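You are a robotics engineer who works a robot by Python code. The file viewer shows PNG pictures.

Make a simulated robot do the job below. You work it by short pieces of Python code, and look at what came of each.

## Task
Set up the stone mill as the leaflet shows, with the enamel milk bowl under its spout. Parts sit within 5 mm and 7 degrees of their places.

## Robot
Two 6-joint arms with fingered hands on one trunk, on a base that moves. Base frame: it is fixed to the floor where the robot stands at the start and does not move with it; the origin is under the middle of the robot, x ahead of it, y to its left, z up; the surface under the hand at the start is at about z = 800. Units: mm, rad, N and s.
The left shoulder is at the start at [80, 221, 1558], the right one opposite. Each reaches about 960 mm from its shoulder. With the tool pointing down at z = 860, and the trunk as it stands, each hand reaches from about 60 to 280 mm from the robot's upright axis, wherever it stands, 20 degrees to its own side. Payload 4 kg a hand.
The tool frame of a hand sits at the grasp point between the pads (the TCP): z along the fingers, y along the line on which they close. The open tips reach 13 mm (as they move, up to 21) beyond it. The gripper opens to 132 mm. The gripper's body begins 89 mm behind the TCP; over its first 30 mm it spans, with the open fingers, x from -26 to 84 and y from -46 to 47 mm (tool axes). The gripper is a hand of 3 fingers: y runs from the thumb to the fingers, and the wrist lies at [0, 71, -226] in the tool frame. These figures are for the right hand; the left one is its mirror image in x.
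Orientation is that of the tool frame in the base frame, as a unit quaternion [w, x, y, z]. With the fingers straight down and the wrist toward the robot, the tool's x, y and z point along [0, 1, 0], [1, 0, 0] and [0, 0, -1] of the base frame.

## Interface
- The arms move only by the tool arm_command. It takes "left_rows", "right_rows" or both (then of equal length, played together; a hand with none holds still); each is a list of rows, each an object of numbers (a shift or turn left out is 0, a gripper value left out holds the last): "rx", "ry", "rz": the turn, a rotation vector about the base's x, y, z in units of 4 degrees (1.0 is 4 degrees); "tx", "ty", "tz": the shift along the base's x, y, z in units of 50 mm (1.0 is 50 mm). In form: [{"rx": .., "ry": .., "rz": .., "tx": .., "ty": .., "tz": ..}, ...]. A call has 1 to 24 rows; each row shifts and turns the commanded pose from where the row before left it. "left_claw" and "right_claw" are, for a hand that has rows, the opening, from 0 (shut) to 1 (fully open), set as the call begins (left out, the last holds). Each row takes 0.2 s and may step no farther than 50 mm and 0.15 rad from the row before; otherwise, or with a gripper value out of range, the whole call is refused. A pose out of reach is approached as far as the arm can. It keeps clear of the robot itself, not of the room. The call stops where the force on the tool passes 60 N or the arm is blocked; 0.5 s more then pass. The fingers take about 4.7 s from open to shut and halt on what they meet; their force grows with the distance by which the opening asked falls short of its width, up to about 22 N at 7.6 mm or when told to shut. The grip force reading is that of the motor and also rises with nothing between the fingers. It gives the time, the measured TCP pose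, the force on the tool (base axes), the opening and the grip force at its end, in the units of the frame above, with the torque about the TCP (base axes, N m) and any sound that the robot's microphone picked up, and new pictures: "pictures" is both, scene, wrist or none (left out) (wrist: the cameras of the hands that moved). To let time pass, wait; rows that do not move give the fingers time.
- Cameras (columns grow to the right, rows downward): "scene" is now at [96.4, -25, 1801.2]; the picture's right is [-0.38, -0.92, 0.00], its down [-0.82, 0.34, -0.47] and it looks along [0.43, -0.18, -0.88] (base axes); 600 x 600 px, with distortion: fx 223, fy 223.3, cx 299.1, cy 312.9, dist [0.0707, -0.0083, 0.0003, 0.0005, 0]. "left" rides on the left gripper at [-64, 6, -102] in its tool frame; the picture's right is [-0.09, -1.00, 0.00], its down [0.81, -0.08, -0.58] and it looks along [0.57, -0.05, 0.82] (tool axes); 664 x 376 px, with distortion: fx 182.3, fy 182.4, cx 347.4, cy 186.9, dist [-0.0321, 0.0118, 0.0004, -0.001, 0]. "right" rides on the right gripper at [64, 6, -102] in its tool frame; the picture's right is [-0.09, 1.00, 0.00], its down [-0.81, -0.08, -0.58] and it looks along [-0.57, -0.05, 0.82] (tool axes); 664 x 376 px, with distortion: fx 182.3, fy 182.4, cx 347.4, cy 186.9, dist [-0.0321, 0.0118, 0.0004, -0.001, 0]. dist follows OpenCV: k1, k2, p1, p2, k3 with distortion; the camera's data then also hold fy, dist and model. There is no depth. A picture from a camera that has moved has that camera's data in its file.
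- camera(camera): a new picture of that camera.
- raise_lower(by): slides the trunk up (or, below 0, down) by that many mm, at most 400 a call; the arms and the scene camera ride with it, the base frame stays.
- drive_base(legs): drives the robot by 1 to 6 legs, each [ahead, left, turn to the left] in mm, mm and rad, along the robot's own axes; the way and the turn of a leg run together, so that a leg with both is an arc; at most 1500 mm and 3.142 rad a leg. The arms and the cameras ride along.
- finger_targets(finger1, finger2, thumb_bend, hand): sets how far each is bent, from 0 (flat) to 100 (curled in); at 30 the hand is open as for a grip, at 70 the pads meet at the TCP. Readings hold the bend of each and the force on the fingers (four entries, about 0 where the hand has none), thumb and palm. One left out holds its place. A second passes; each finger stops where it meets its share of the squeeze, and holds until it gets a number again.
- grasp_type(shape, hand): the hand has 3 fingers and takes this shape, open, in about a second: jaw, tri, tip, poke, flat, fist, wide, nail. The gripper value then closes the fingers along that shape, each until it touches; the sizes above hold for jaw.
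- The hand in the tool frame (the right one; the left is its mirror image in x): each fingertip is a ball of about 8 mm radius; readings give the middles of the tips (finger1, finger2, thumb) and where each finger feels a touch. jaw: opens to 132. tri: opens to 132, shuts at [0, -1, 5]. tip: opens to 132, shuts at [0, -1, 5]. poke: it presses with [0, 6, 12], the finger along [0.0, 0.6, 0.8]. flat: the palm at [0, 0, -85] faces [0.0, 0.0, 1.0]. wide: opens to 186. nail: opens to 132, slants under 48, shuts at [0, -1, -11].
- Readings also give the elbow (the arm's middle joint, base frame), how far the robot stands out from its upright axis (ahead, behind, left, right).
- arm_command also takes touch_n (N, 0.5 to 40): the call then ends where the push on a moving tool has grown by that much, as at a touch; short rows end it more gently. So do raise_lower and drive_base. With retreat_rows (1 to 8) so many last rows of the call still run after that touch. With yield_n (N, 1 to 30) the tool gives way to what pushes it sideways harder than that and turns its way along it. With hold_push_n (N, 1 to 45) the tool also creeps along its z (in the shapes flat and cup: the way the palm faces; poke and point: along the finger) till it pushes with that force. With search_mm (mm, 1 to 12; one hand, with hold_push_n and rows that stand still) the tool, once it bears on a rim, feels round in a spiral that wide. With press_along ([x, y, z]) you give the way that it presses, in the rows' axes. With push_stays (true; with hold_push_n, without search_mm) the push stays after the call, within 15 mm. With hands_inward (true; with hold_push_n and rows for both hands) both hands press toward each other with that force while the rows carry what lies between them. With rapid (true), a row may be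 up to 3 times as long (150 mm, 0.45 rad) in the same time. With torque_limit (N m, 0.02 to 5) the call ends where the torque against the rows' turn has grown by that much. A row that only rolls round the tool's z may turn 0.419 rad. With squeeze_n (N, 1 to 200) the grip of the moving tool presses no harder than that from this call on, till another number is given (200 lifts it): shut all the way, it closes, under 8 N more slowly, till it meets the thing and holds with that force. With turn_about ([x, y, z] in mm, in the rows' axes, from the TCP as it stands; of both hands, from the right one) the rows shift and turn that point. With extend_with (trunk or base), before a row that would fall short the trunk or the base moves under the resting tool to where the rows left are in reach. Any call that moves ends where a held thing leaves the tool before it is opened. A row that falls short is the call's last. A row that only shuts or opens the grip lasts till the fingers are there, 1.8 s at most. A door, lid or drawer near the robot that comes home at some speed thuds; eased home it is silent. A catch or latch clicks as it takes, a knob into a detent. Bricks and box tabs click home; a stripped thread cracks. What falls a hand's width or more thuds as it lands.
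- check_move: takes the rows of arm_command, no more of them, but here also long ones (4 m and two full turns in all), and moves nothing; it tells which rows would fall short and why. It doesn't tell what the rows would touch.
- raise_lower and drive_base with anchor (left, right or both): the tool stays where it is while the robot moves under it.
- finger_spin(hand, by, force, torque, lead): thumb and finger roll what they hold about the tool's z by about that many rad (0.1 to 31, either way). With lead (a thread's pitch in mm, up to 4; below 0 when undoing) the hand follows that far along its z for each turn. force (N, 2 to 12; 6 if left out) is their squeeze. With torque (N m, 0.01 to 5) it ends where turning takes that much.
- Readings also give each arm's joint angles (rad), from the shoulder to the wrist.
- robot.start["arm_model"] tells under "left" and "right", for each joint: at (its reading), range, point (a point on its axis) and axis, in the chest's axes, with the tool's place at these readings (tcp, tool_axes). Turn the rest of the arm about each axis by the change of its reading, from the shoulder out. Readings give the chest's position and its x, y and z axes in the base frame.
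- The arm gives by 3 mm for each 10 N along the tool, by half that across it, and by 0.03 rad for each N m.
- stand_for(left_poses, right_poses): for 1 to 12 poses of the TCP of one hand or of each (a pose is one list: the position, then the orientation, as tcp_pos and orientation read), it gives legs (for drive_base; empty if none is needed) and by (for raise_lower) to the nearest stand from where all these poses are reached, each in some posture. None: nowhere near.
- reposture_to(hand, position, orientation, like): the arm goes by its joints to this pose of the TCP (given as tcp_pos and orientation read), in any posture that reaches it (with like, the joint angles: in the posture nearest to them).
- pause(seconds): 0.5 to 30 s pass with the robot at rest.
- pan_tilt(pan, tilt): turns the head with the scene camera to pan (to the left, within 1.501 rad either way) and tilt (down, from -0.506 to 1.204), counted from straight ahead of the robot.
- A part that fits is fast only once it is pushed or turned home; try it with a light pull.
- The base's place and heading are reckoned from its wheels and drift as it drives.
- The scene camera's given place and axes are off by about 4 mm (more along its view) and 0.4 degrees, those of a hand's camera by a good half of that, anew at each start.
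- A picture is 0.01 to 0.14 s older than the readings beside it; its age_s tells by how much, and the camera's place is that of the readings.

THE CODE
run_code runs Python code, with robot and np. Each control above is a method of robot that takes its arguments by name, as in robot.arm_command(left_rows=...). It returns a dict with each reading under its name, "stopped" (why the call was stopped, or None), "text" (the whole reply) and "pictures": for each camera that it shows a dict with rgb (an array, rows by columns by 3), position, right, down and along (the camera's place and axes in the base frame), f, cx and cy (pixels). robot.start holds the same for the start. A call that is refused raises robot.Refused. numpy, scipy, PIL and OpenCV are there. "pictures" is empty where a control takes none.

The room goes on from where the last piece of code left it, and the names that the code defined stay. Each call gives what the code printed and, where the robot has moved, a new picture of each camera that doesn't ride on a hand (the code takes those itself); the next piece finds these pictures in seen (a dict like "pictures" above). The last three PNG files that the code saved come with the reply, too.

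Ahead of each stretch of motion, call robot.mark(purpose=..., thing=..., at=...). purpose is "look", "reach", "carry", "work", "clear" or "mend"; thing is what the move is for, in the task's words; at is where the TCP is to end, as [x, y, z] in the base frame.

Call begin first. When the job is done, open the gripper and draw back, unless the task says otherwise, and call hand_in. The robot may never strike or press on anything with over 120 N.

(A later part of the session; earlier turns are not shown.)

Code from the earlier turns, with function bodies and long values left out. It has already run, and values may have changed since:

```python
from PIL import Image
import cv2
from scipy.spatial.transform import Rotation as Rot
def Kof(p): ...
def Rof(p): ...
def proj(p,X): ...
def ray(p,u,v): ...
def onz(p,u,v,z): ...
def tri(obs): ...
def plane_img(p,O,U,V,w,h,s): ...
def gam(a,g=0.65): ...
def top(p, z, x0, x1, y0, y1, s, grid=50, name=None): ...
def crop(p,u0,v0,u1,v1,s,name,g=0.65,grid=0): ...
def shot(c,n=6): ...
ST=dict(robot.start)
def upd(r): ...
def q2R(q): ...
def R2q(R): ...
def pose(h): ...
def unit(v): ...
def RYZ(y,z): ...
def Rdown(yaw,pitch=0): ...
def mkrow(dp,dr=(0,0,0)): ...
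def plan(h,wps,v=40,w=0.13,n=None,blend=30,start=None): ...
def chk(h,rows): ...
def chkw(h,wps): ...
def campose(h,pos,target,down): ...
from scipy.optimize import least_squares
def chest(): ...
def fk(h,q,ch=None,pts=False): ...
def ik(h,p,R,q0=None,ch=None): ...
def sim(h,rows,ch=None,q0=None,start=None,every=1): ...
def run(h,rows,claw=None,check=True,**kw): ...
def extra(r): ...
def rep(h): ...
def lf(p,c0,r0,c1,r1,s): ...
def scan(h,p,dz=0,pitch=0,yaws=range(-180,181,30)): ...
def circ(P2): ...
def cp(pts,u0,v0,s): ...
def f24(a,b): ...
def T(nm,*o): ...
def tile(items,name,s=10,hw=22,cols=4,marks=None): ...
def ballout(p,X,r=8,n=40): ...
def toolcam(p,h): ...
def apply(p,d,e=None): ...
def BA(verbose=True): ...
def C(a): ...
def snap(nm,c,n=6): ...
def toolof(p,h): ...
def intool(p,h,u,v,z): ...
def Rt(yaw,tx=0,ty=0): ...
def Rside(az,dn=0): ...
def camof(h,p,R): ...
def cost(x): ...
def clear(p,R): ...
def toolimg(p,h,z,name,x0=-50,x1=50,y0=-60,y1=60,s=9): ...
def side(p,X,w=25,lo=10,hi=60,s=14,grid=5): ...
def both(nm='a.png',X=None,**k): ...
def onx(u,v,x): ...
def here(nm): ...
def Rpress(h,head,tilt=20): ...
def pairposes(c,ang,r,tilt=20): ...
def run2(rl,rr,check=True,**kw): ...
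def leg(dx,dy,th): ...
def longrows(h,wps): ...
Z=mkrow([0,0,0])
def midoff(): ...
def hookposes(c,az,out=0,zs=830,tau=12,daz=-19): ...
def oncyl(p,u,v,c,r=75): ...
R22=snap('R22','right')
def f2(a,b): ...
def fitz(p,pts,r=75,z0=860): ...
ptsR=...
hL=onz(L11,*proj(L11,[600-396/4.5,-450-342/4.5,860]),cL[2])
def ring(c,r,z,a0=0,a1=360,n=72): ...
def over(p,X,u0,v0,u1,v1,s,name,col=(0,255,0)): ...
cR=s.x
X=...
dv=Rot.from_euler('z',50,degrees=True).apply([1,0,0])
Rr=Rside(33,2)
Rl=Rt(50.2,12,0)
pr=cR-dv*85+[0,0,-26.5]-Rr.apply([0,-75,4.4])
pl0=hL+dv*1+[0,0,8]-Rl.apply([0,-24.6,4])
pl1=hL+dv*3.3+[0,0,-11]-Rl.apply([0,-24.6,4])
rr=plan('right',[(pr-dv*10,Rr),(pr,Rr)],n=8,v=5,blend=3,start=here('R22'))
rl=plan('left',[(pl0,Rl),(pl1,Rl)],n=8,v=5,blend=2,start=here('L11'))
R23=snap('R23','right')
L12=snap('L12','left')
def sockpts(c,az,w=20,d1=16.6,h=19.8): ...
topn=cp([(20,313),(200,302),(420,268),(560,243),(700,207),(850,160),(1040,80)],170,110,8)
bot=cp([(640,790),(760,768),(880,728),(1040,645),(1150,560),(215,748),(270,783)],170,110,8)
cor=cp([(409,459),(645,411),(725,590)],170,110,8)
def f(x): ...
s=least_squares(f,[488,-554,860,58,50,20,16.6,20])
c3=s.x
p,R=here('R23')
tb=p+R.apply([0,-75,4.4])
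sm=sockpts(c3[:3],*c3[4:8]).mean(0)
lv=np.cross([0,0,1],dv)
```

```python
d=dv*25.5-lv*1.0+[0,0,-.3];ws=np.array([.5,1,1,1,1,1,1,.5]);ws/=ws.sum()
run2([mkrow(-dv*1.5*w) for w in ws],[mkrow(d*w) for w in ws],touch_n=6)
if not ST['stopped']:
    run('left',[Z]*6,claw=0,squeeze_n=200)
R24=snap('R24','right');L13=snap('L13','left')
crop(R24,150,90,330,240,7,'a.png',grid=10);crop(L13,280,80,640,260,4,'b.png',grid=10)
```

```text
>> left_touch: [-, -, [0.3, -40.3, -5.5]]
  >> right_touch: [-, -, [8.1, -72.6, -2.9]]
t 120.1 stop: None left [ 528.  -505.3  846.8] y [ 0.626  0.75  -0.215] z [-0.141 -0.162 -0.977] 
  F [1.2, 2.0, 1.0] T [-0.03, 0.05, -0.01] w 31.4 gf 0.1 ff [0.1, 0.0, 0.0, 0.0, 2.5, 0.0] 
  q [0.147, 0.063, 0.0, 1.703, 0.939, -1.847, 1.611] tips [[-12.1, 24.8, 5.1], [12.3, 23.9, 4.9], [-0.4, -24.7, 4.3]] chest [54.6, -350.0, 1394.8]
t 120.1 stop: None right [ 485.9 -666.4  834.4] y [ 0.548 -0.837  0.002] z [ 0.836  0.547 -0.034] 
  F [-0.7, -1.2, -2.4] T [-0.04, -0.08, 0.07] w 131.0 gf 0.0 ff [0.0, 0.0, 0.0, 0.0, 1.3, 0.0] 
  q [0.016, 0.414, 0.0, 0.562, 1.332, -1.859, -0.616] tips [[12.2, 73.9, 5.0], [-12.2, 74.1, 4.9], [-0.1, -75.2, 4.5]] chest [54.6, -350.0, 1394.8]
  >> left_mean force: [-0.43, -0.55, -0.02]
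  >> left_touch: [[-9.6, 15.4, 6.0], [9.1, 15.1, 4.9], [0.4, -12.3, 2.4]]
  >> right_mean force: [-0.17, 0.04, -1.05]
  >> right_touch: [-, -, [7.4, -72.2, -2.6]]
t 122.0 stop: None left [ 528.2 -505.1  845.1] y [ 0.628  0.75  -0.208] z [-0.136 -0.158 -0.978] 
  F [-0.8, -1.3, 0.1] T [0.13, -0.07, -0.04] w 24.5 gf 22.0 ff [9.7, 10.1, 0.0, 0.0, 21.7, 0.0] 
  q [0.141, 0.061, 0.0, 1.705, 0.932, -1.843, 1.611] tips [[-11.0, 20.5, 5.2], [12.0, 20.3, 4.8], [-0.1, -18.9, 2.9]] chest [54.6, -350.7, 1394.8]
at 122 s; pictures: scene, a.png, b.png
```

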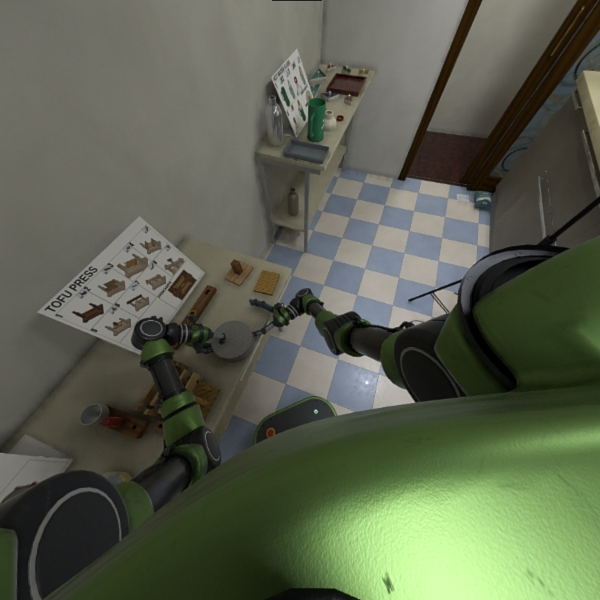

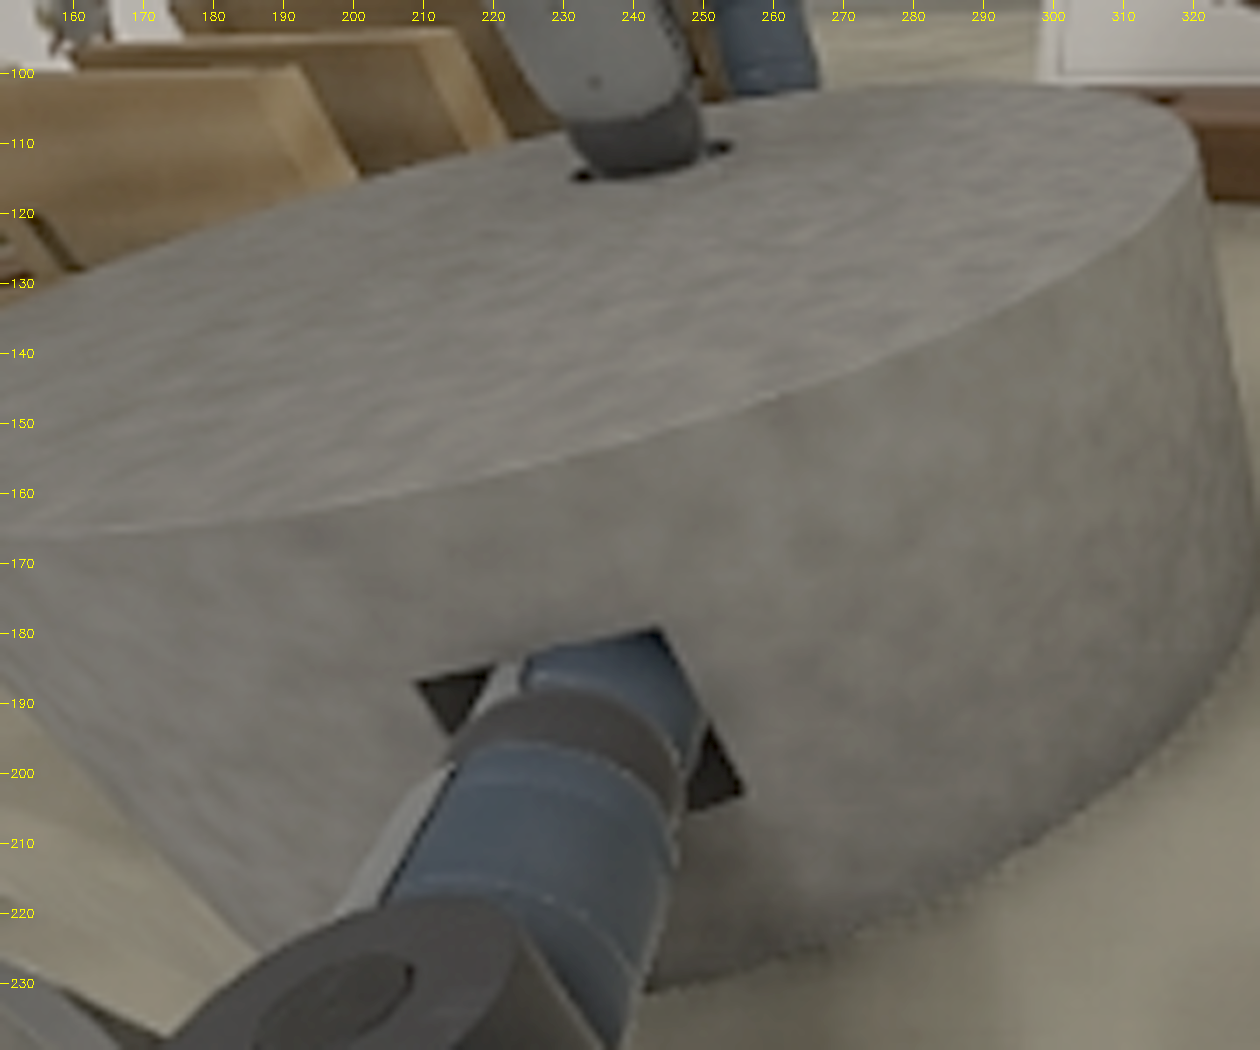

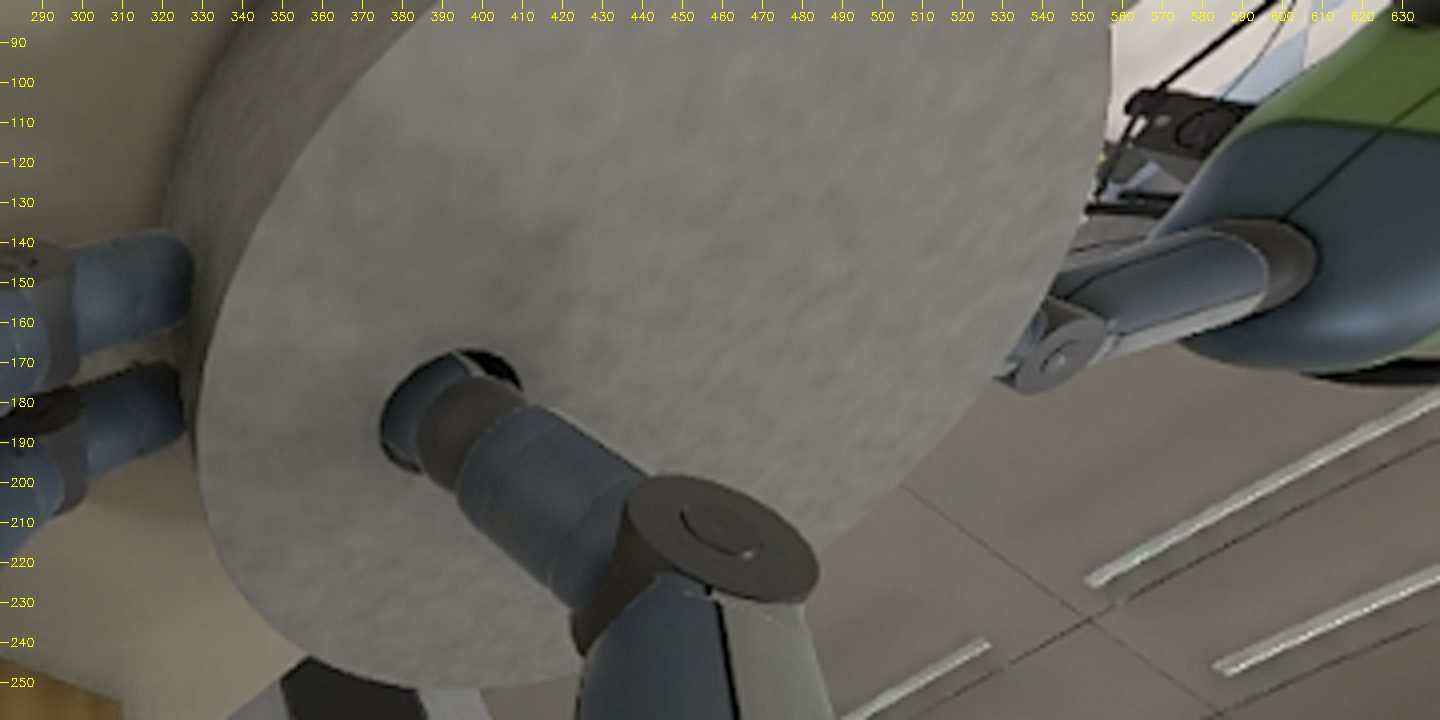

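```python
robot.mark(purpose='carry',thing='runner stone of the stone mill',at=[522,125,968])
ws=np.array([.5,1,1,1,1,1,.5]);ws/=ws.sum()
run2([mkrow([0,0,15*w]) for w in ws]+[Z]*2,[mkrow((dv*1.0+[0,0,17])*w) for w in ws]+[Z]*2)
R25=snap('R25','right');L14=snap('L14','left')
crop(R25,130,80,350,250,6,'a.png',grid=10);crop(L14,280,0,640,260,4,'b.png',grid=10)
```

```text
>> left_mean force: [-0.76, -0.75, -15.66]
  >> left_touch: [[-9.8, 14.7, 5.6], [10.0, 15.1, 5.6], [-0.6, -13.0, 2.3]]
  >> right_mean force: [0.8, 0.81, -9.84]
  >> right_touch: [-, -, [7.3, -71.6, -4.1]]
t 124.4 stop: None left [ 529.8 -504.8  860.3] y [ 0.628  0.75  -0.206] z [-0.135 -0.156 -0.978] 
  F [-1.1, -1.5, -16.2] T [0.19, -0.15, 0.03] w 23.9 gf 22.0 ff [10.0, 10.0, 0.0, 0.0, 20.0, 0.1] 
  q [0.143, 0.066, 0.0, 1.752, 0.941, -1.873, 1.651] tips [[-11.0, 20.5, 5.2], [12.0, 20.3, 4.8], [-0.1, -18.8, 4.3]] chest [56.1, -351.5, 1395.4]
t 124.4 stop: None right [ 488.  -665.6  849.7] y [ 0.544 -0.839  0.018] z [ 0.839  0.543 -0.035] 
  F [0.7, 0.0, -10.4] T [-0.57, -0.42, 0.0] w 131.9 gf 0.1 ff [0.0, 0.0, 0.1, 0.0, 10.0, 0.1] 
  q [0.014, 0.342, 0.0, 0.744, 1.358, -1.871, -0.522] tips [[12.2, 73.9, 5.0], [-12.2, 74.1, 4.9], [-0.5, -75.9, 5.0]] chest [56.1, -351.5, 1395.4]
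at 124 s; pictures: scene, a.png, b.png
```

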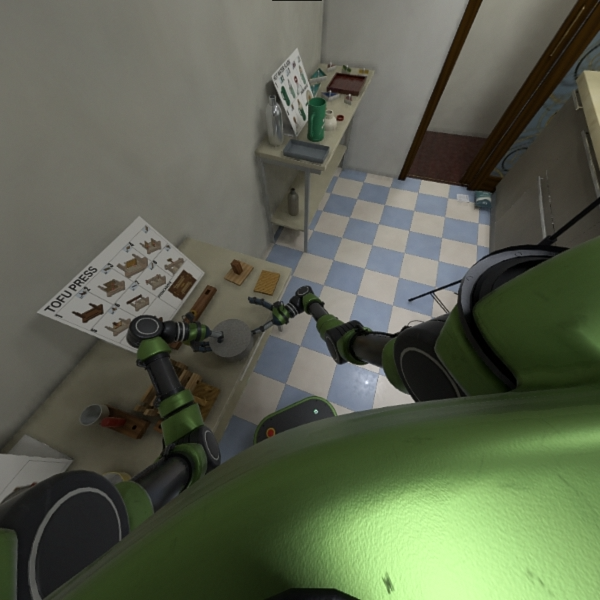

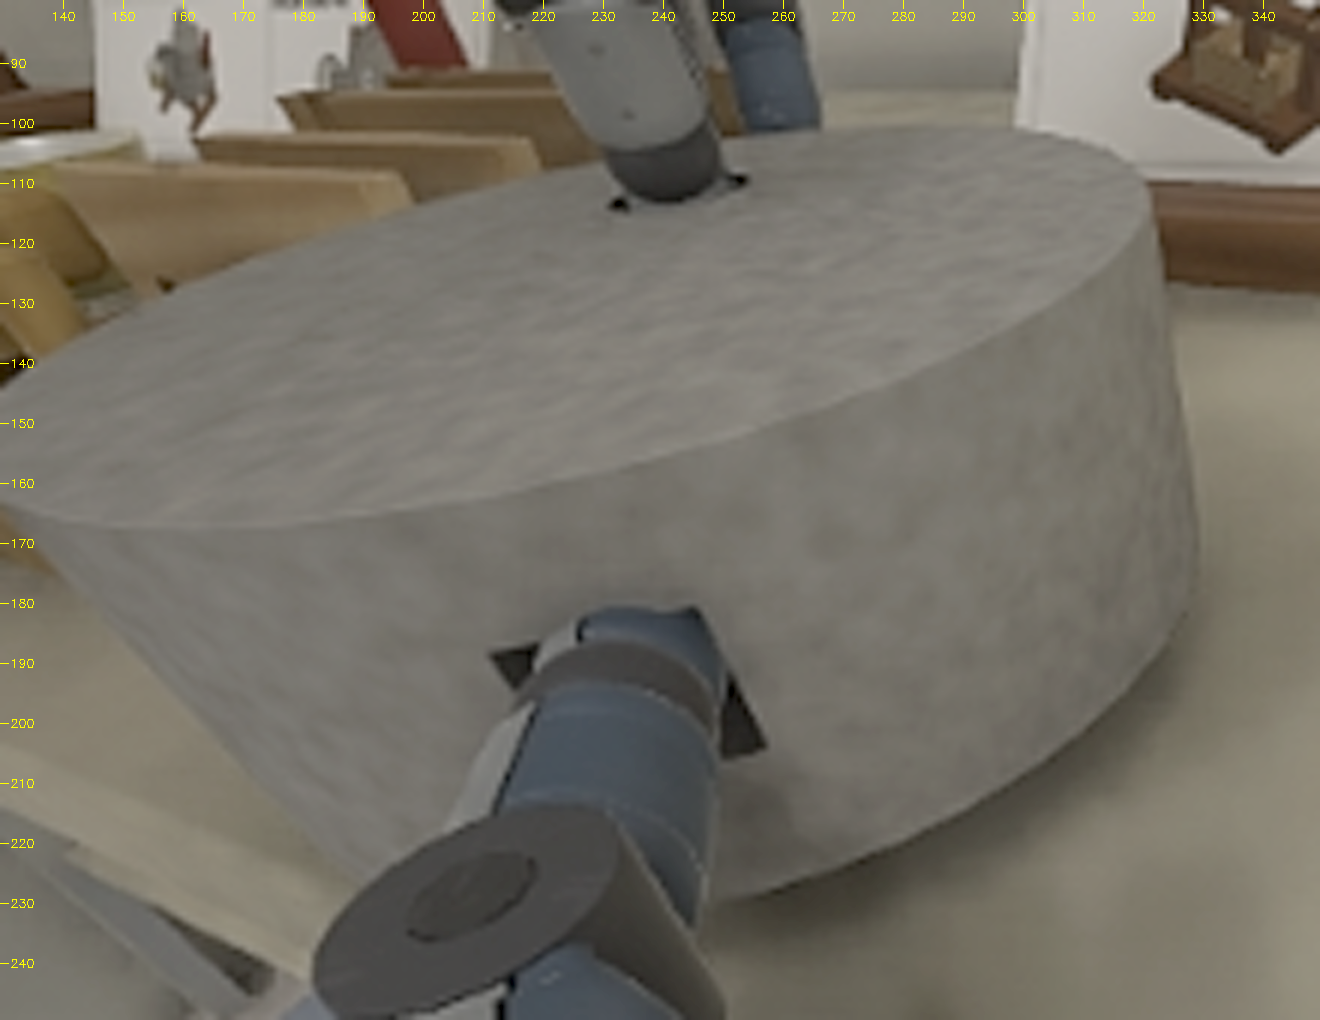

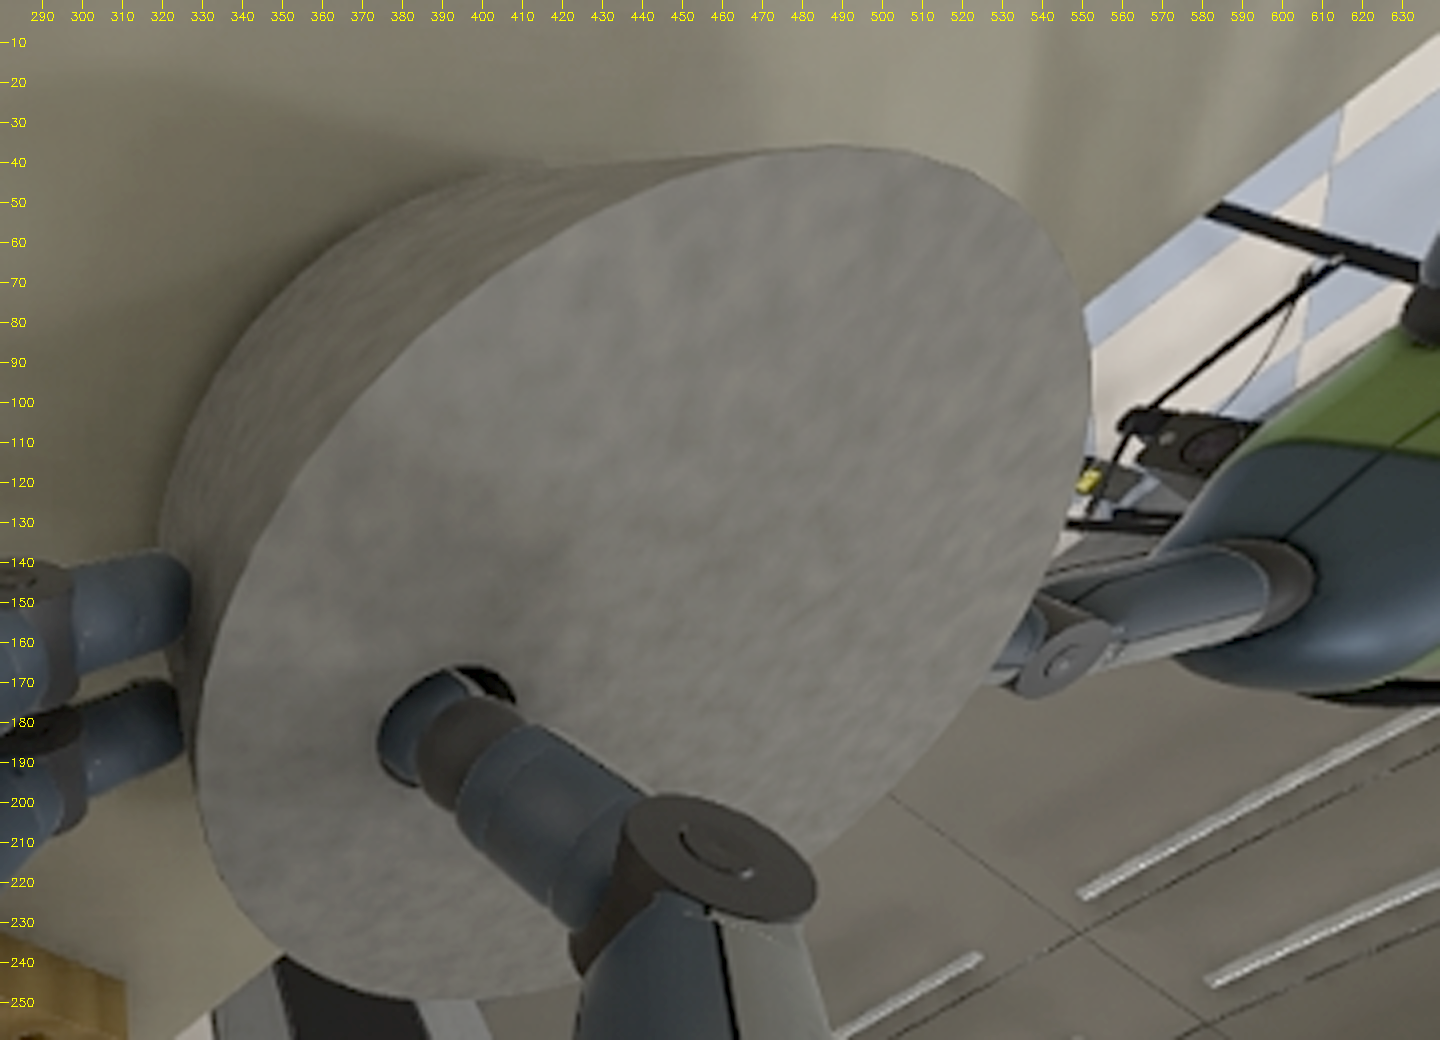

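```python
run2([mkrow([0,0,.5])]*3,[mkrow([0,0,1.5])]*3)
L15=snap('L15','left')
r=upd(robot.raise_lower(by=162,touch_n=20));extra(r);rep('left');rep('right')
R26=snap('R26','right');L16=snap('L16','left')
crop(R26,130,80,350,250,6,'a.png',grid=10);crop(L16,280,0,640,260,4,'b.png',grid=10)
```

```text
>> left_touch: [[-9.8, 15.4, 6.2], [9.5, 14.7, 6.4], [-0.3, -13.1, 2.1]]
  >> right_touch: [-, -, [7.6, -72.1, -2.2]]
t 126.1 stop: None left [ 530.7 -504.2  862.5] y [ 0.628  0.749 -0.212] z [-0.137 -0.162 -0.977] 
  F [0.1, 0.1, -14.4] T [0.11, -0.1, 0.02] w 23.1 gf 21.8 ff [10.0, 9.4, 0.1, 0.0, 18.5, 0.0] 
  q [0.147, 0.063, 0.0, 1.756, 0.948, -1.874, 1.649] tips [[-11.0, 20.5, 5.2], [12.0, 20.3, 4.8], [-0.1, -18.8, 4.3]] chest [56.1, -351.4, 1395.4]
t 126.1 stop: None right [ 488.2 -665.1  855.1] y [ 0.547 -0.837  0.021] z [ 0.837  0.546 -0.034] 
  F [-1.0, -0.2, -9.9] T [-0.62, -0.43, 0.04] w 131.9 gf 0.1 ff [0.0, 0.0, 0.1, 0.1, 10.8, 0.1] 
  q [0.012, 0.33, 0.0, 0.775, 1.363, -1.876, -0.503] tips [[12.2, 73.9, 5.0], [-12.2, 74.1, 4.9], [-0.9, -75.1, 4.2]] chest [56.1, -351.4, 1395.4]
  >> left_touch: [[-10.4, 14.8, 5.6], [10.3, 15.7, 6.1], [-0.2, -13.0, 2.7]]
  >> right_touch: [-, -, [7.6, -72.2, -3.4]]
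t 136.8 stop: None left [ 529.  -504.2 1023.7] y [ 0.628  0.749 -0.212] z [-0.137 -0.162 -0.977] 
  F [0.6, 0.5, -14.9] T [0.1, -0.07, 0.0] w 22.2 gf 22.2 ff [9.8, 9.8, 0.0, 0.1, 17.8, 0.0] 
  q [0.147, 0.061, 0.0, 1.761, 0.949, -1.876, 1.651] tips [[-11.0, 20.5, 5.2], [12.0, 20.3, 4.8], [-0.1, -18.8, 4.3]] chest [57.0, -351.9, 1556.2]
t 136.8 stop: None right [ 488.1 -664.7 1016.4] y [ 0.548 -0.836  0.019] z [ 0.836  0.547 -0.034] 
  F [-1.7, -1.6, -11.2] T [-0.65, -0.49, 0.08] w 131.9 gf 0.0 ff [0.0, 0.0, 0.0, 0.1, 11.2, 0.1] 
  q [0.012, 0.328, 0.0, 0.782, 1.361, -1.88, -0.499] tips [[12.2, 73.9, 5.0], [-12.2, 74.1, 4.9], [-0.9, -75.1, 4.2]] chest [57.0, -351.9, 1556.2]
at 137 s; pictures: scene, a.png, b.png
```

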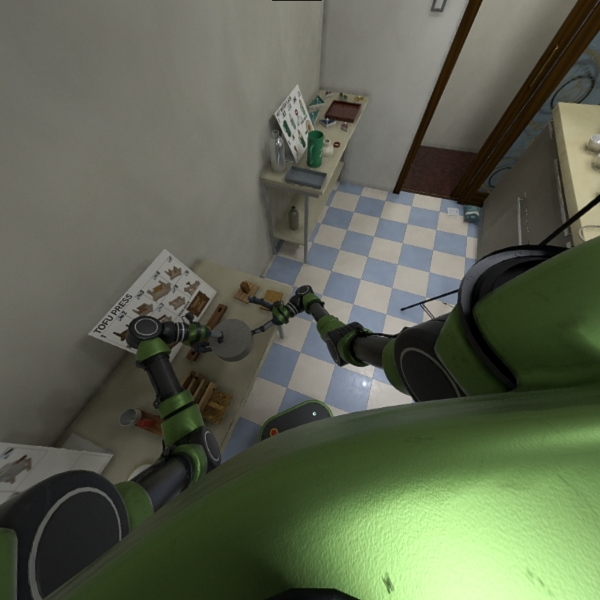

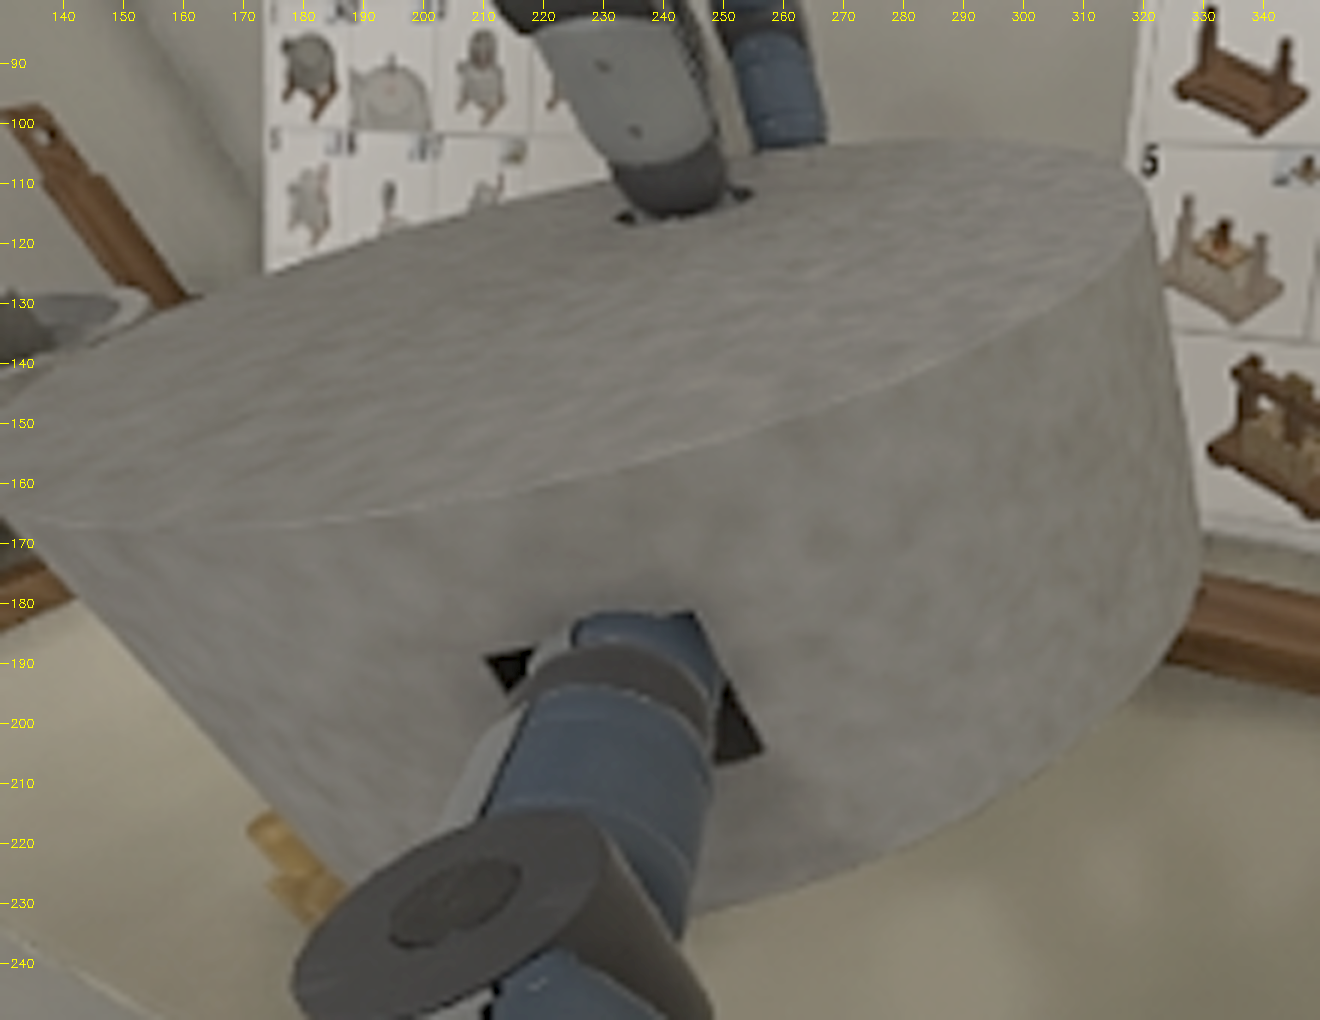

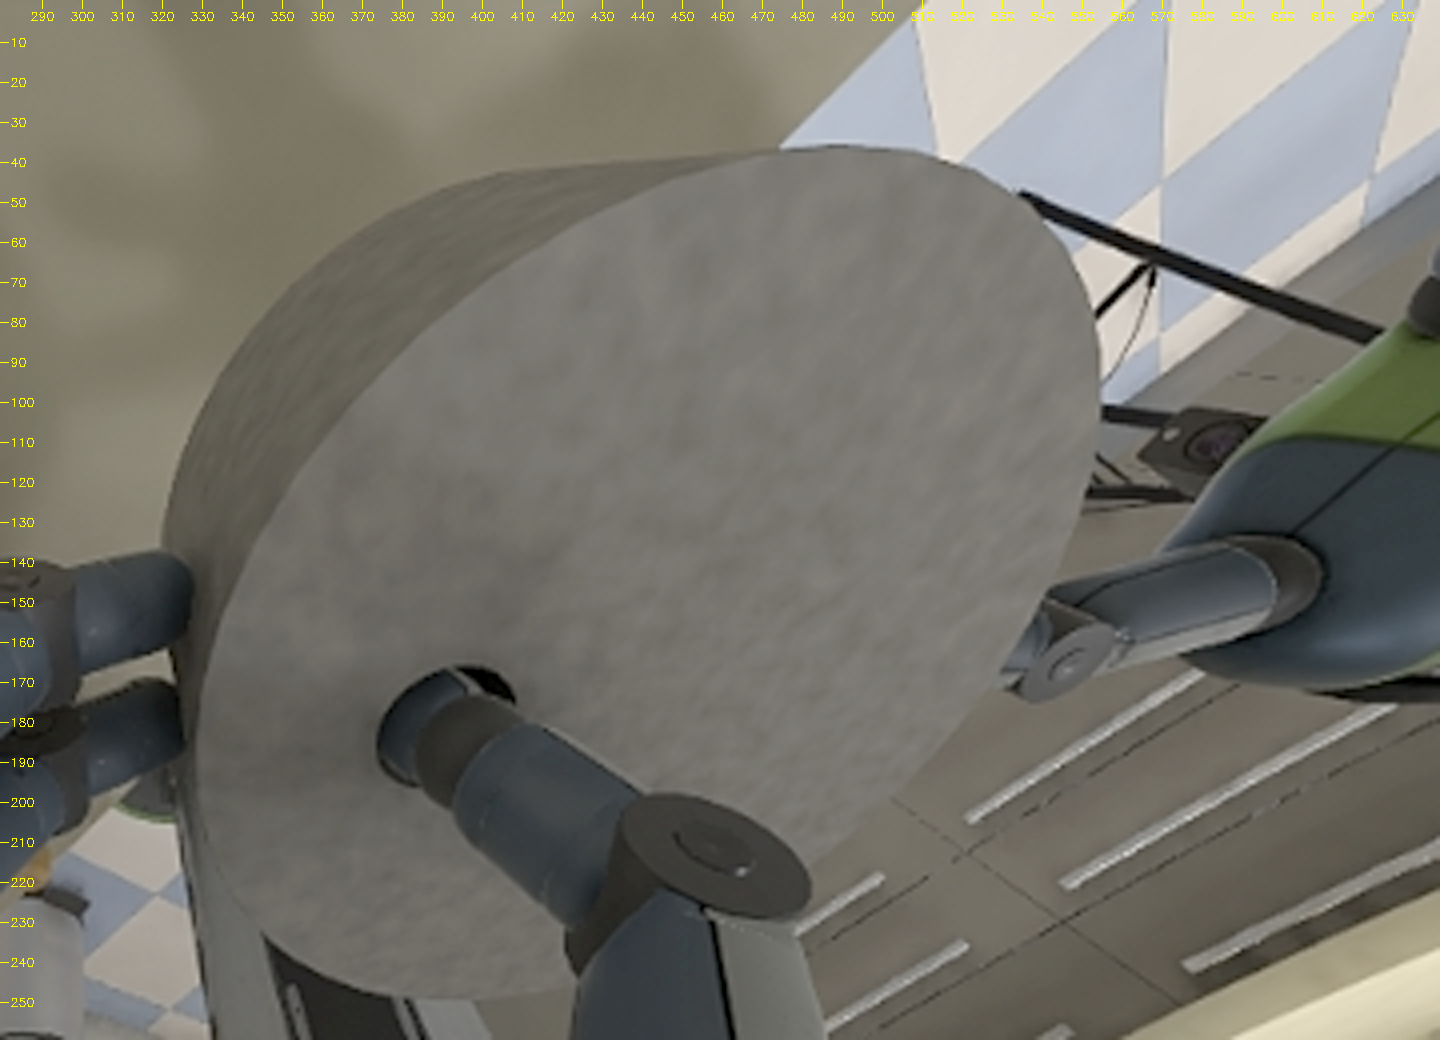

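```python
bx,by,bh=ST['robot x, y, heading'];print(bx,by,bh)
cnow=np.array([489.5,-553.5,0]);rel=Rot.from_euler('z',-bh).apply(cnow-[bx,by,0]);dth=np.radians(96.8-50.1)
bnew=np.array([441.8,205,0])-Rot.from_euler('z',bh+dth).apply(rel);dl=Rot.from_euler('z',-bh).apply(bnew-[bx,by,0]);print(bnew,leg(dl[0],dl[1],dth))
r=upd(robot.drive_base(legs=[leg(dl[0],dl[1],dth)]));extra(r);rep('left');rep('right');print(ST['robot x, y, heading'])
R27=snap('R27','right');L17=snap('L17','left');S8=snap('S8','scene')
crop(R27,0,0,664,376,2.4,'a.png',grid=20);crop(L17,0,0,664,376,2.4,'b.png',grid=20);crop(S8,170,290,310,410,9,'c.png',grid=10)
```

```text
47.8 -349.0 -0.646
[-9.955 23.793  0.   ] [-148.248867448, 358.44045608431855, 0.8150687606813518]
  >> left_touch: [[-10.3, 14.6, 6.4], [10.1, 14.6, 5.7], [0.1, -13.5, 2.5]]
  >> right_touch: [-, -, [7.2, -72.9, -4.2]]
t 140.3 stop: None left [ 446.4  266.  1024.8] y [-0.104  0.971 -0.213] z [ 0.019 -0.212 -0.977] 
  F [0.0, 1.2, -15.2] T [0.19, 0.01, -0.02] w 21.8 gf 21.9 ff [9.7, 10.3, 0.1, 0.0, 18.0, 0.0] 
  q [0.147, 0.063, 0.0, 1.759, 0.951, -1.878, 1.655] tips [[-11.0, 20.5, 5.2], [12.0, 20.3, 4.8], [-0.1, -18.8, 4.3]] chest [8.1, 32.8, 1556.8]
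t 140.3 stop: None right [ 532.1  123.4 1016. ] y [ 0.982 -0.187  0.021] z [ 0.188  0.982 -0.034] 
  F [0.5, -2.0, -11.3] T [-0.09, -0.81, 0.11] w 131.9 gf 0.0 ff [0.0, 0.0, 0.1, 0.0, 11.0, 0.0] 
  q [0.012, 0.328, 0.0, 0.782, 1.363, -1.88, -0.499] tips [[12.2, 73.9, 5.0], [-12.2, 74.1, 4.9], [-0.9, -75.1, 4.2]] chest [8.1, 32.8, 1556.8]
[1.4, 30.9, 0.161]
at 140 s; pictures: scene, a.png, b.png, c.png
```

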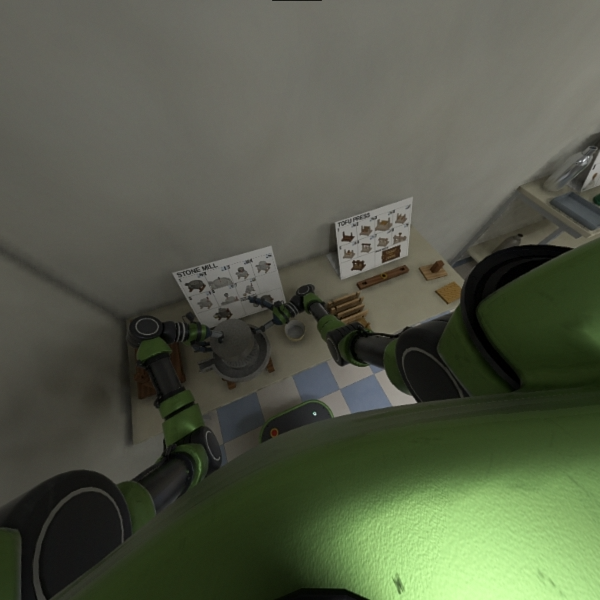

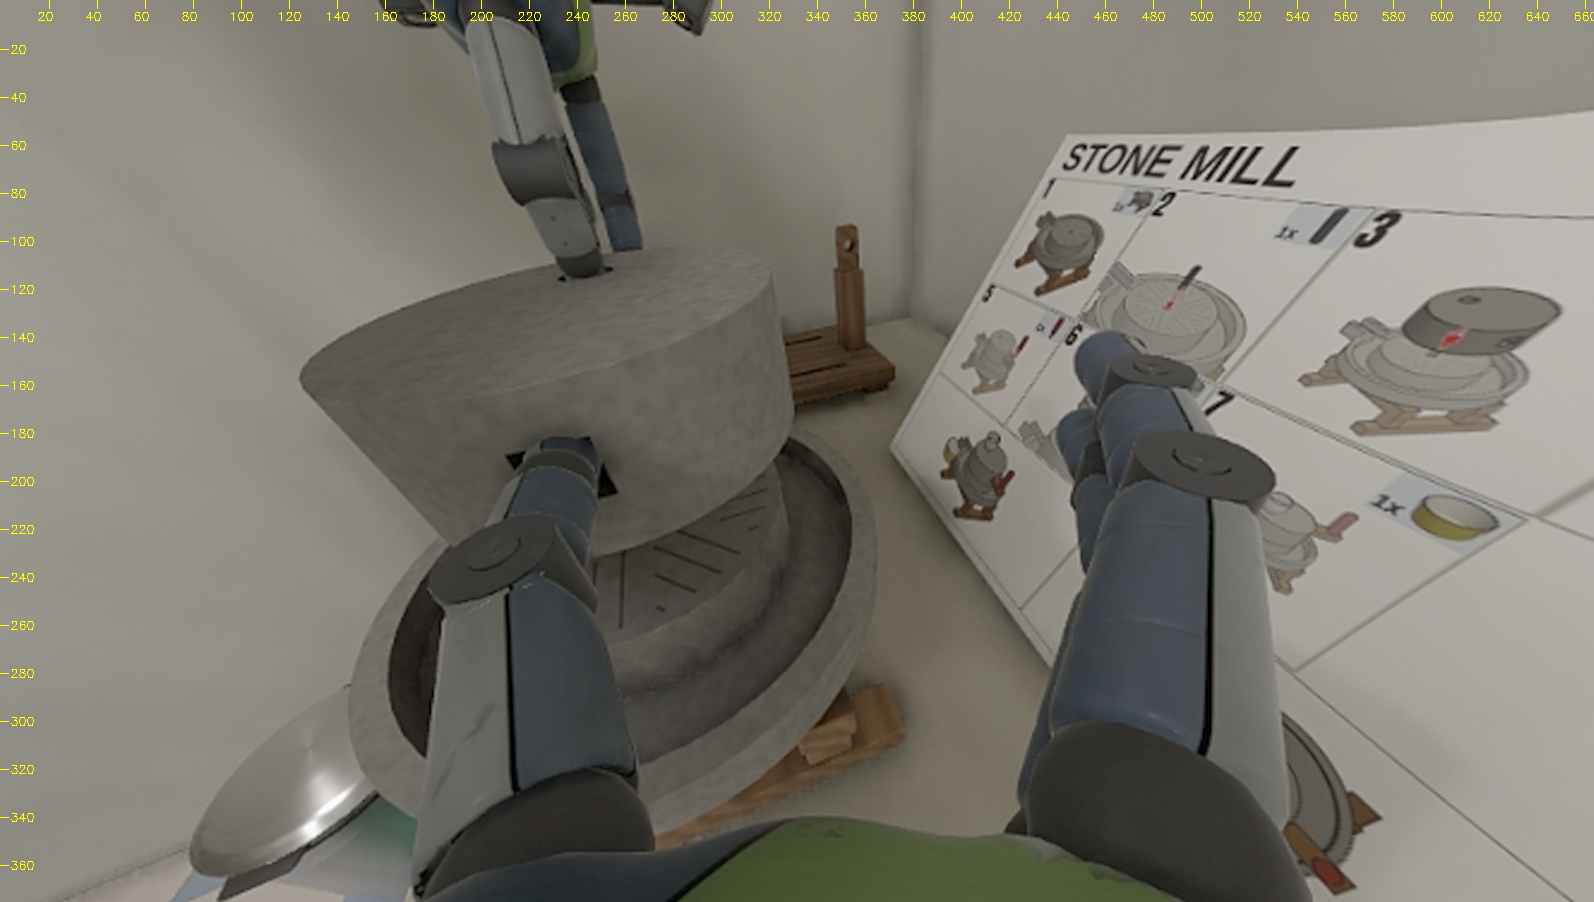

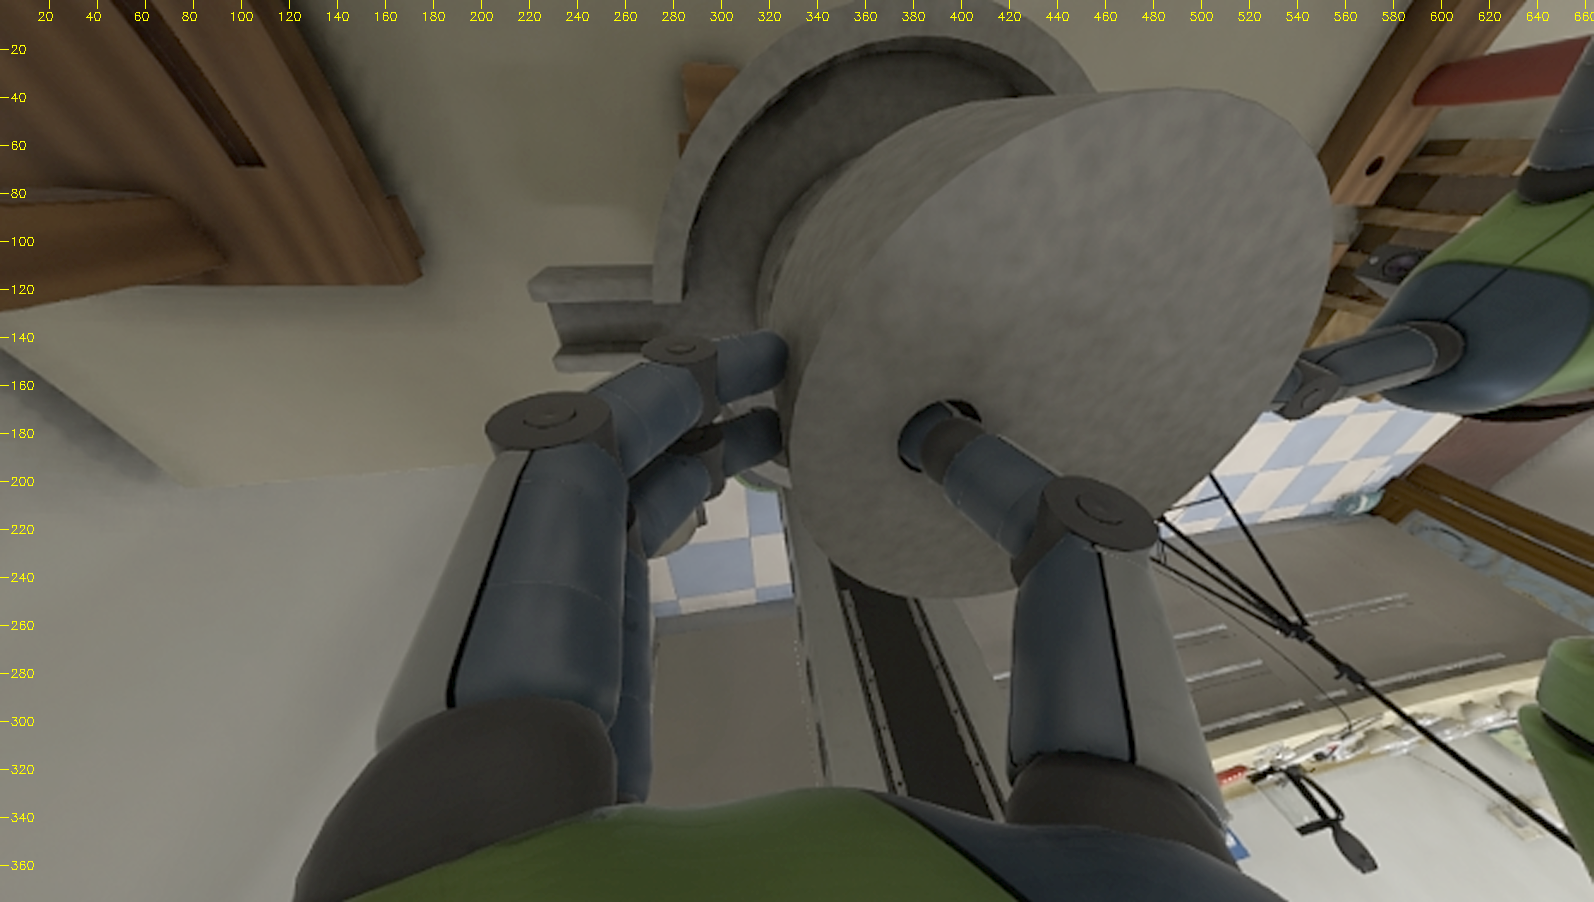

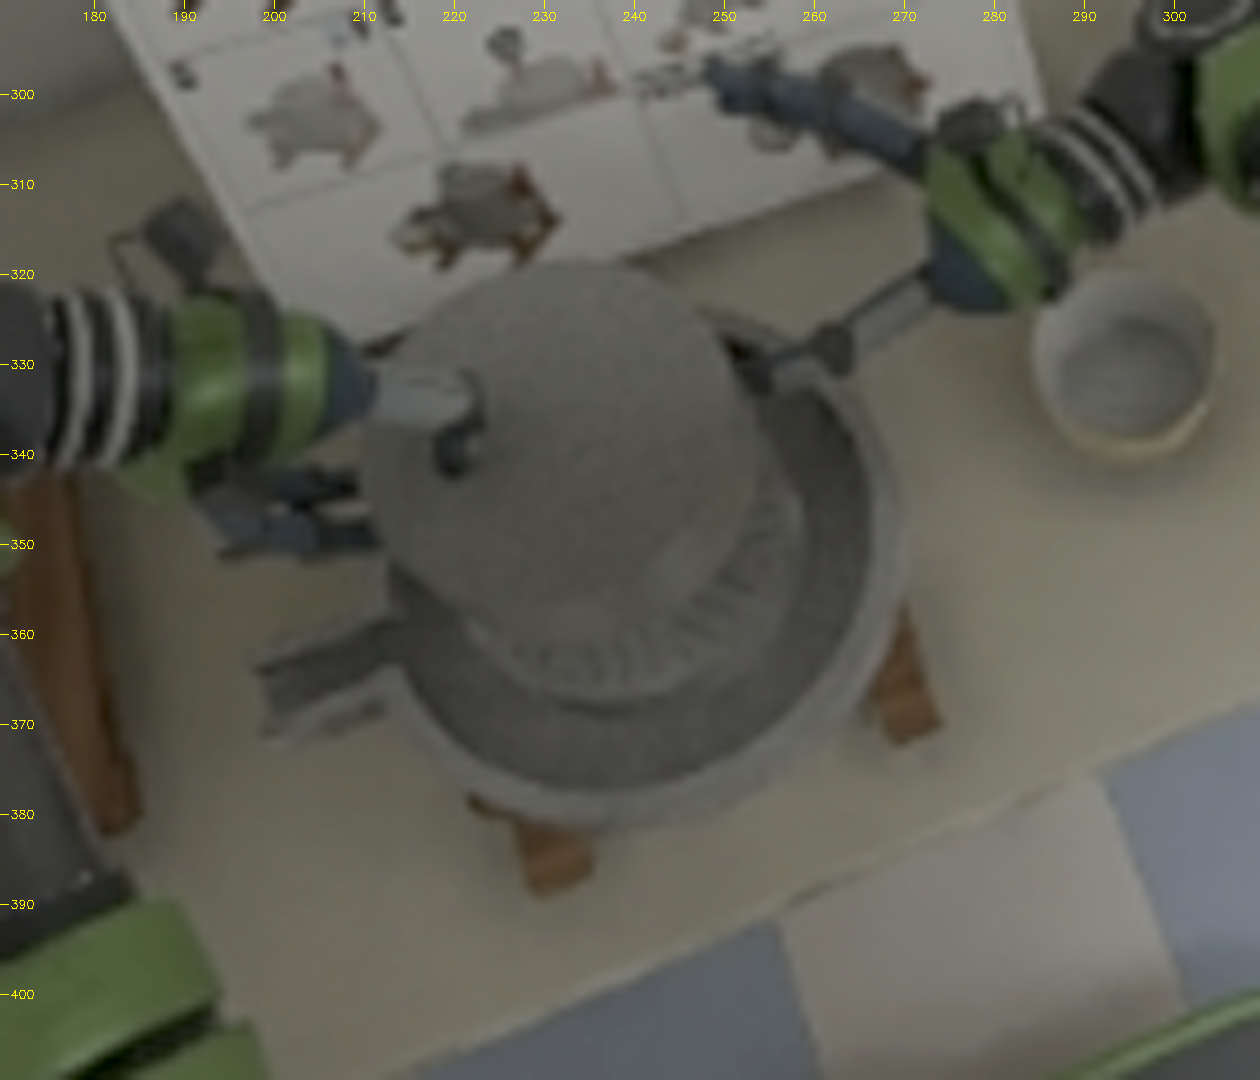

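```python
from scipy.ndimage import map_coordinates, gaussian_filter
def edges(p,X,Tn,rng=3,mask=None,thr=1.2):
    g=gaussian_filter(gam(p['rgb']).astype(float),(.6,.6,0));uv=proj(p,X);t=proj(p,X+Tn*.5)-uv;t/=np.linalg.norm(t,axis=1,keepdims=True)+1e-9;n=np.c_[-t[:,1],t[:,0]]
    ss=np.arange(-rng-.5,rng+.51,.25);out=[]
    for i in range(len(X)):
        u,v=uv[i]
        if not(4<u<g.shape[1]-5 and 4<v<g.shape[0]-5): continue
        if mask is not None and mask[int(round(v)),int(round(u))]: continue
        q=uv[i]+ss[:,None]*n[i];pr=np.stack([map_coordinates(g[...,k],[q[:,1],q[:,0]],order=1) for k in range(3)],1)
        d=np.linalg.norm(pr[4:]-pr[:-4],axis=1)/1.73;k=d.argmax()
        if d[k]<thr or k<2 or k>len(d)-3: continue
        w=np.maximum(d-d[k]*.6,0)*(abs(np.arange(len(d))-k)<=6);out.append((i,uv[i]+n[i]*(w@ss[2:-2])/w.sum(),n[i]))
    return out
def fitmodel(pics,model,x0,rngs=(4,2.5,2),prior=None):
    x=np.array(x0,float)
    for rg in rngs:
        ob=[]
        for k,(p,m) in enumerate(pics):
            X,Tn=model(x,k);o=edges(p,X,Tn,rg,m);ob.append((np.array([a for a,b,c in o]),np.array([b for a,b,c in o]),np.array([c for a,b,c in o])))
        def f(x):
            r=[((proj(p,model(x,k)[0][ob[k][0]])-ob[k][1])*ob[k][2]).sum(1) for k,(p,m) in enumerate(pics)]
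            return np.concatenate(r+([prior(x)] if prior else []))
        s=least_squares(f,x,loss='cauchy',f_scale=.5 if rg<3 else 1);x=s.x
    print('fit',x.round(2),'n',len(s.fun),'med',np.median(abs(s.fun)).round(2));return x
def rings(L):
    X=np.vstack([ring(*a) for a in L]);Cn=np.vstack([np.tile(np.array(a[0])[:2],(len(ring(*a)),1)) for a in L]);d=X[:,:2]-Cn;d/=np.linalg.norm(d,axis=1,keepdims=True)
    return X,np.c_[-d[:,1],d[:,0],0*d[:,0]]
def polymask(polys,s=2.4,shape=(376,664)):
    m=np.zeros(shape,np.uint8)
    for q in polys: cv2.fillPoly(m,[np.round(np.array(q)/s).astype(np.int32)],1)
    return m
mR5=polymask([[(420,902),(560,490),(800,340),(960,345),(1100,420),(1320,902)]])
for z in (915,920,925): print(z,circ([onz(C('R5'),*f24(a,b),z) for a,b in [(533,220),(560,70),(590,450),(1180,200),(1150,40),(1130,380)]]),circ([onz(C('R5'),*f24(a,b),z) for a,b in [(568,230),(610,70),(620,410),(1143,220),(1110,70),(1100,370)]]))
def mm(x,k): return rings([(x[:2],x[3],x[2]),(x[:2],x[4],x[2]-x[6]),(x[:2],x[5],x[2]-x[6])])
xm=fitmodel([(C('R5'),mR5),(C('L2'),None)],mm,[441.8,202.8,934.7,75,110,121,13])
Image.fromarray(np.hstack([over(C('R5'),mm(xm,0)[0],210,0,500,200,3,None),over(C('L2'),mm(xm,0)[0],260,0,450,200,3,None)])).save('a.png')
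```

```text
915 (array([447.8, 211.1, 128.4]), 3.56) (array([441.8, 199.8, 109.9]), 0.99)
920 (array([447.1, 209. , 124.7]), 3.45) (array([441.3, 198.1, 106.7]), 0.96)
925 (array([446.5, 207. , 120.9]), 3.35) (array([440.9, 196.4, 103.5]), 0.94)
fit [442.11 202.98 934.99  74.94 109.91 122.14  19.12] n 268 med 0.41
at 140 s; pictures: a.png
```

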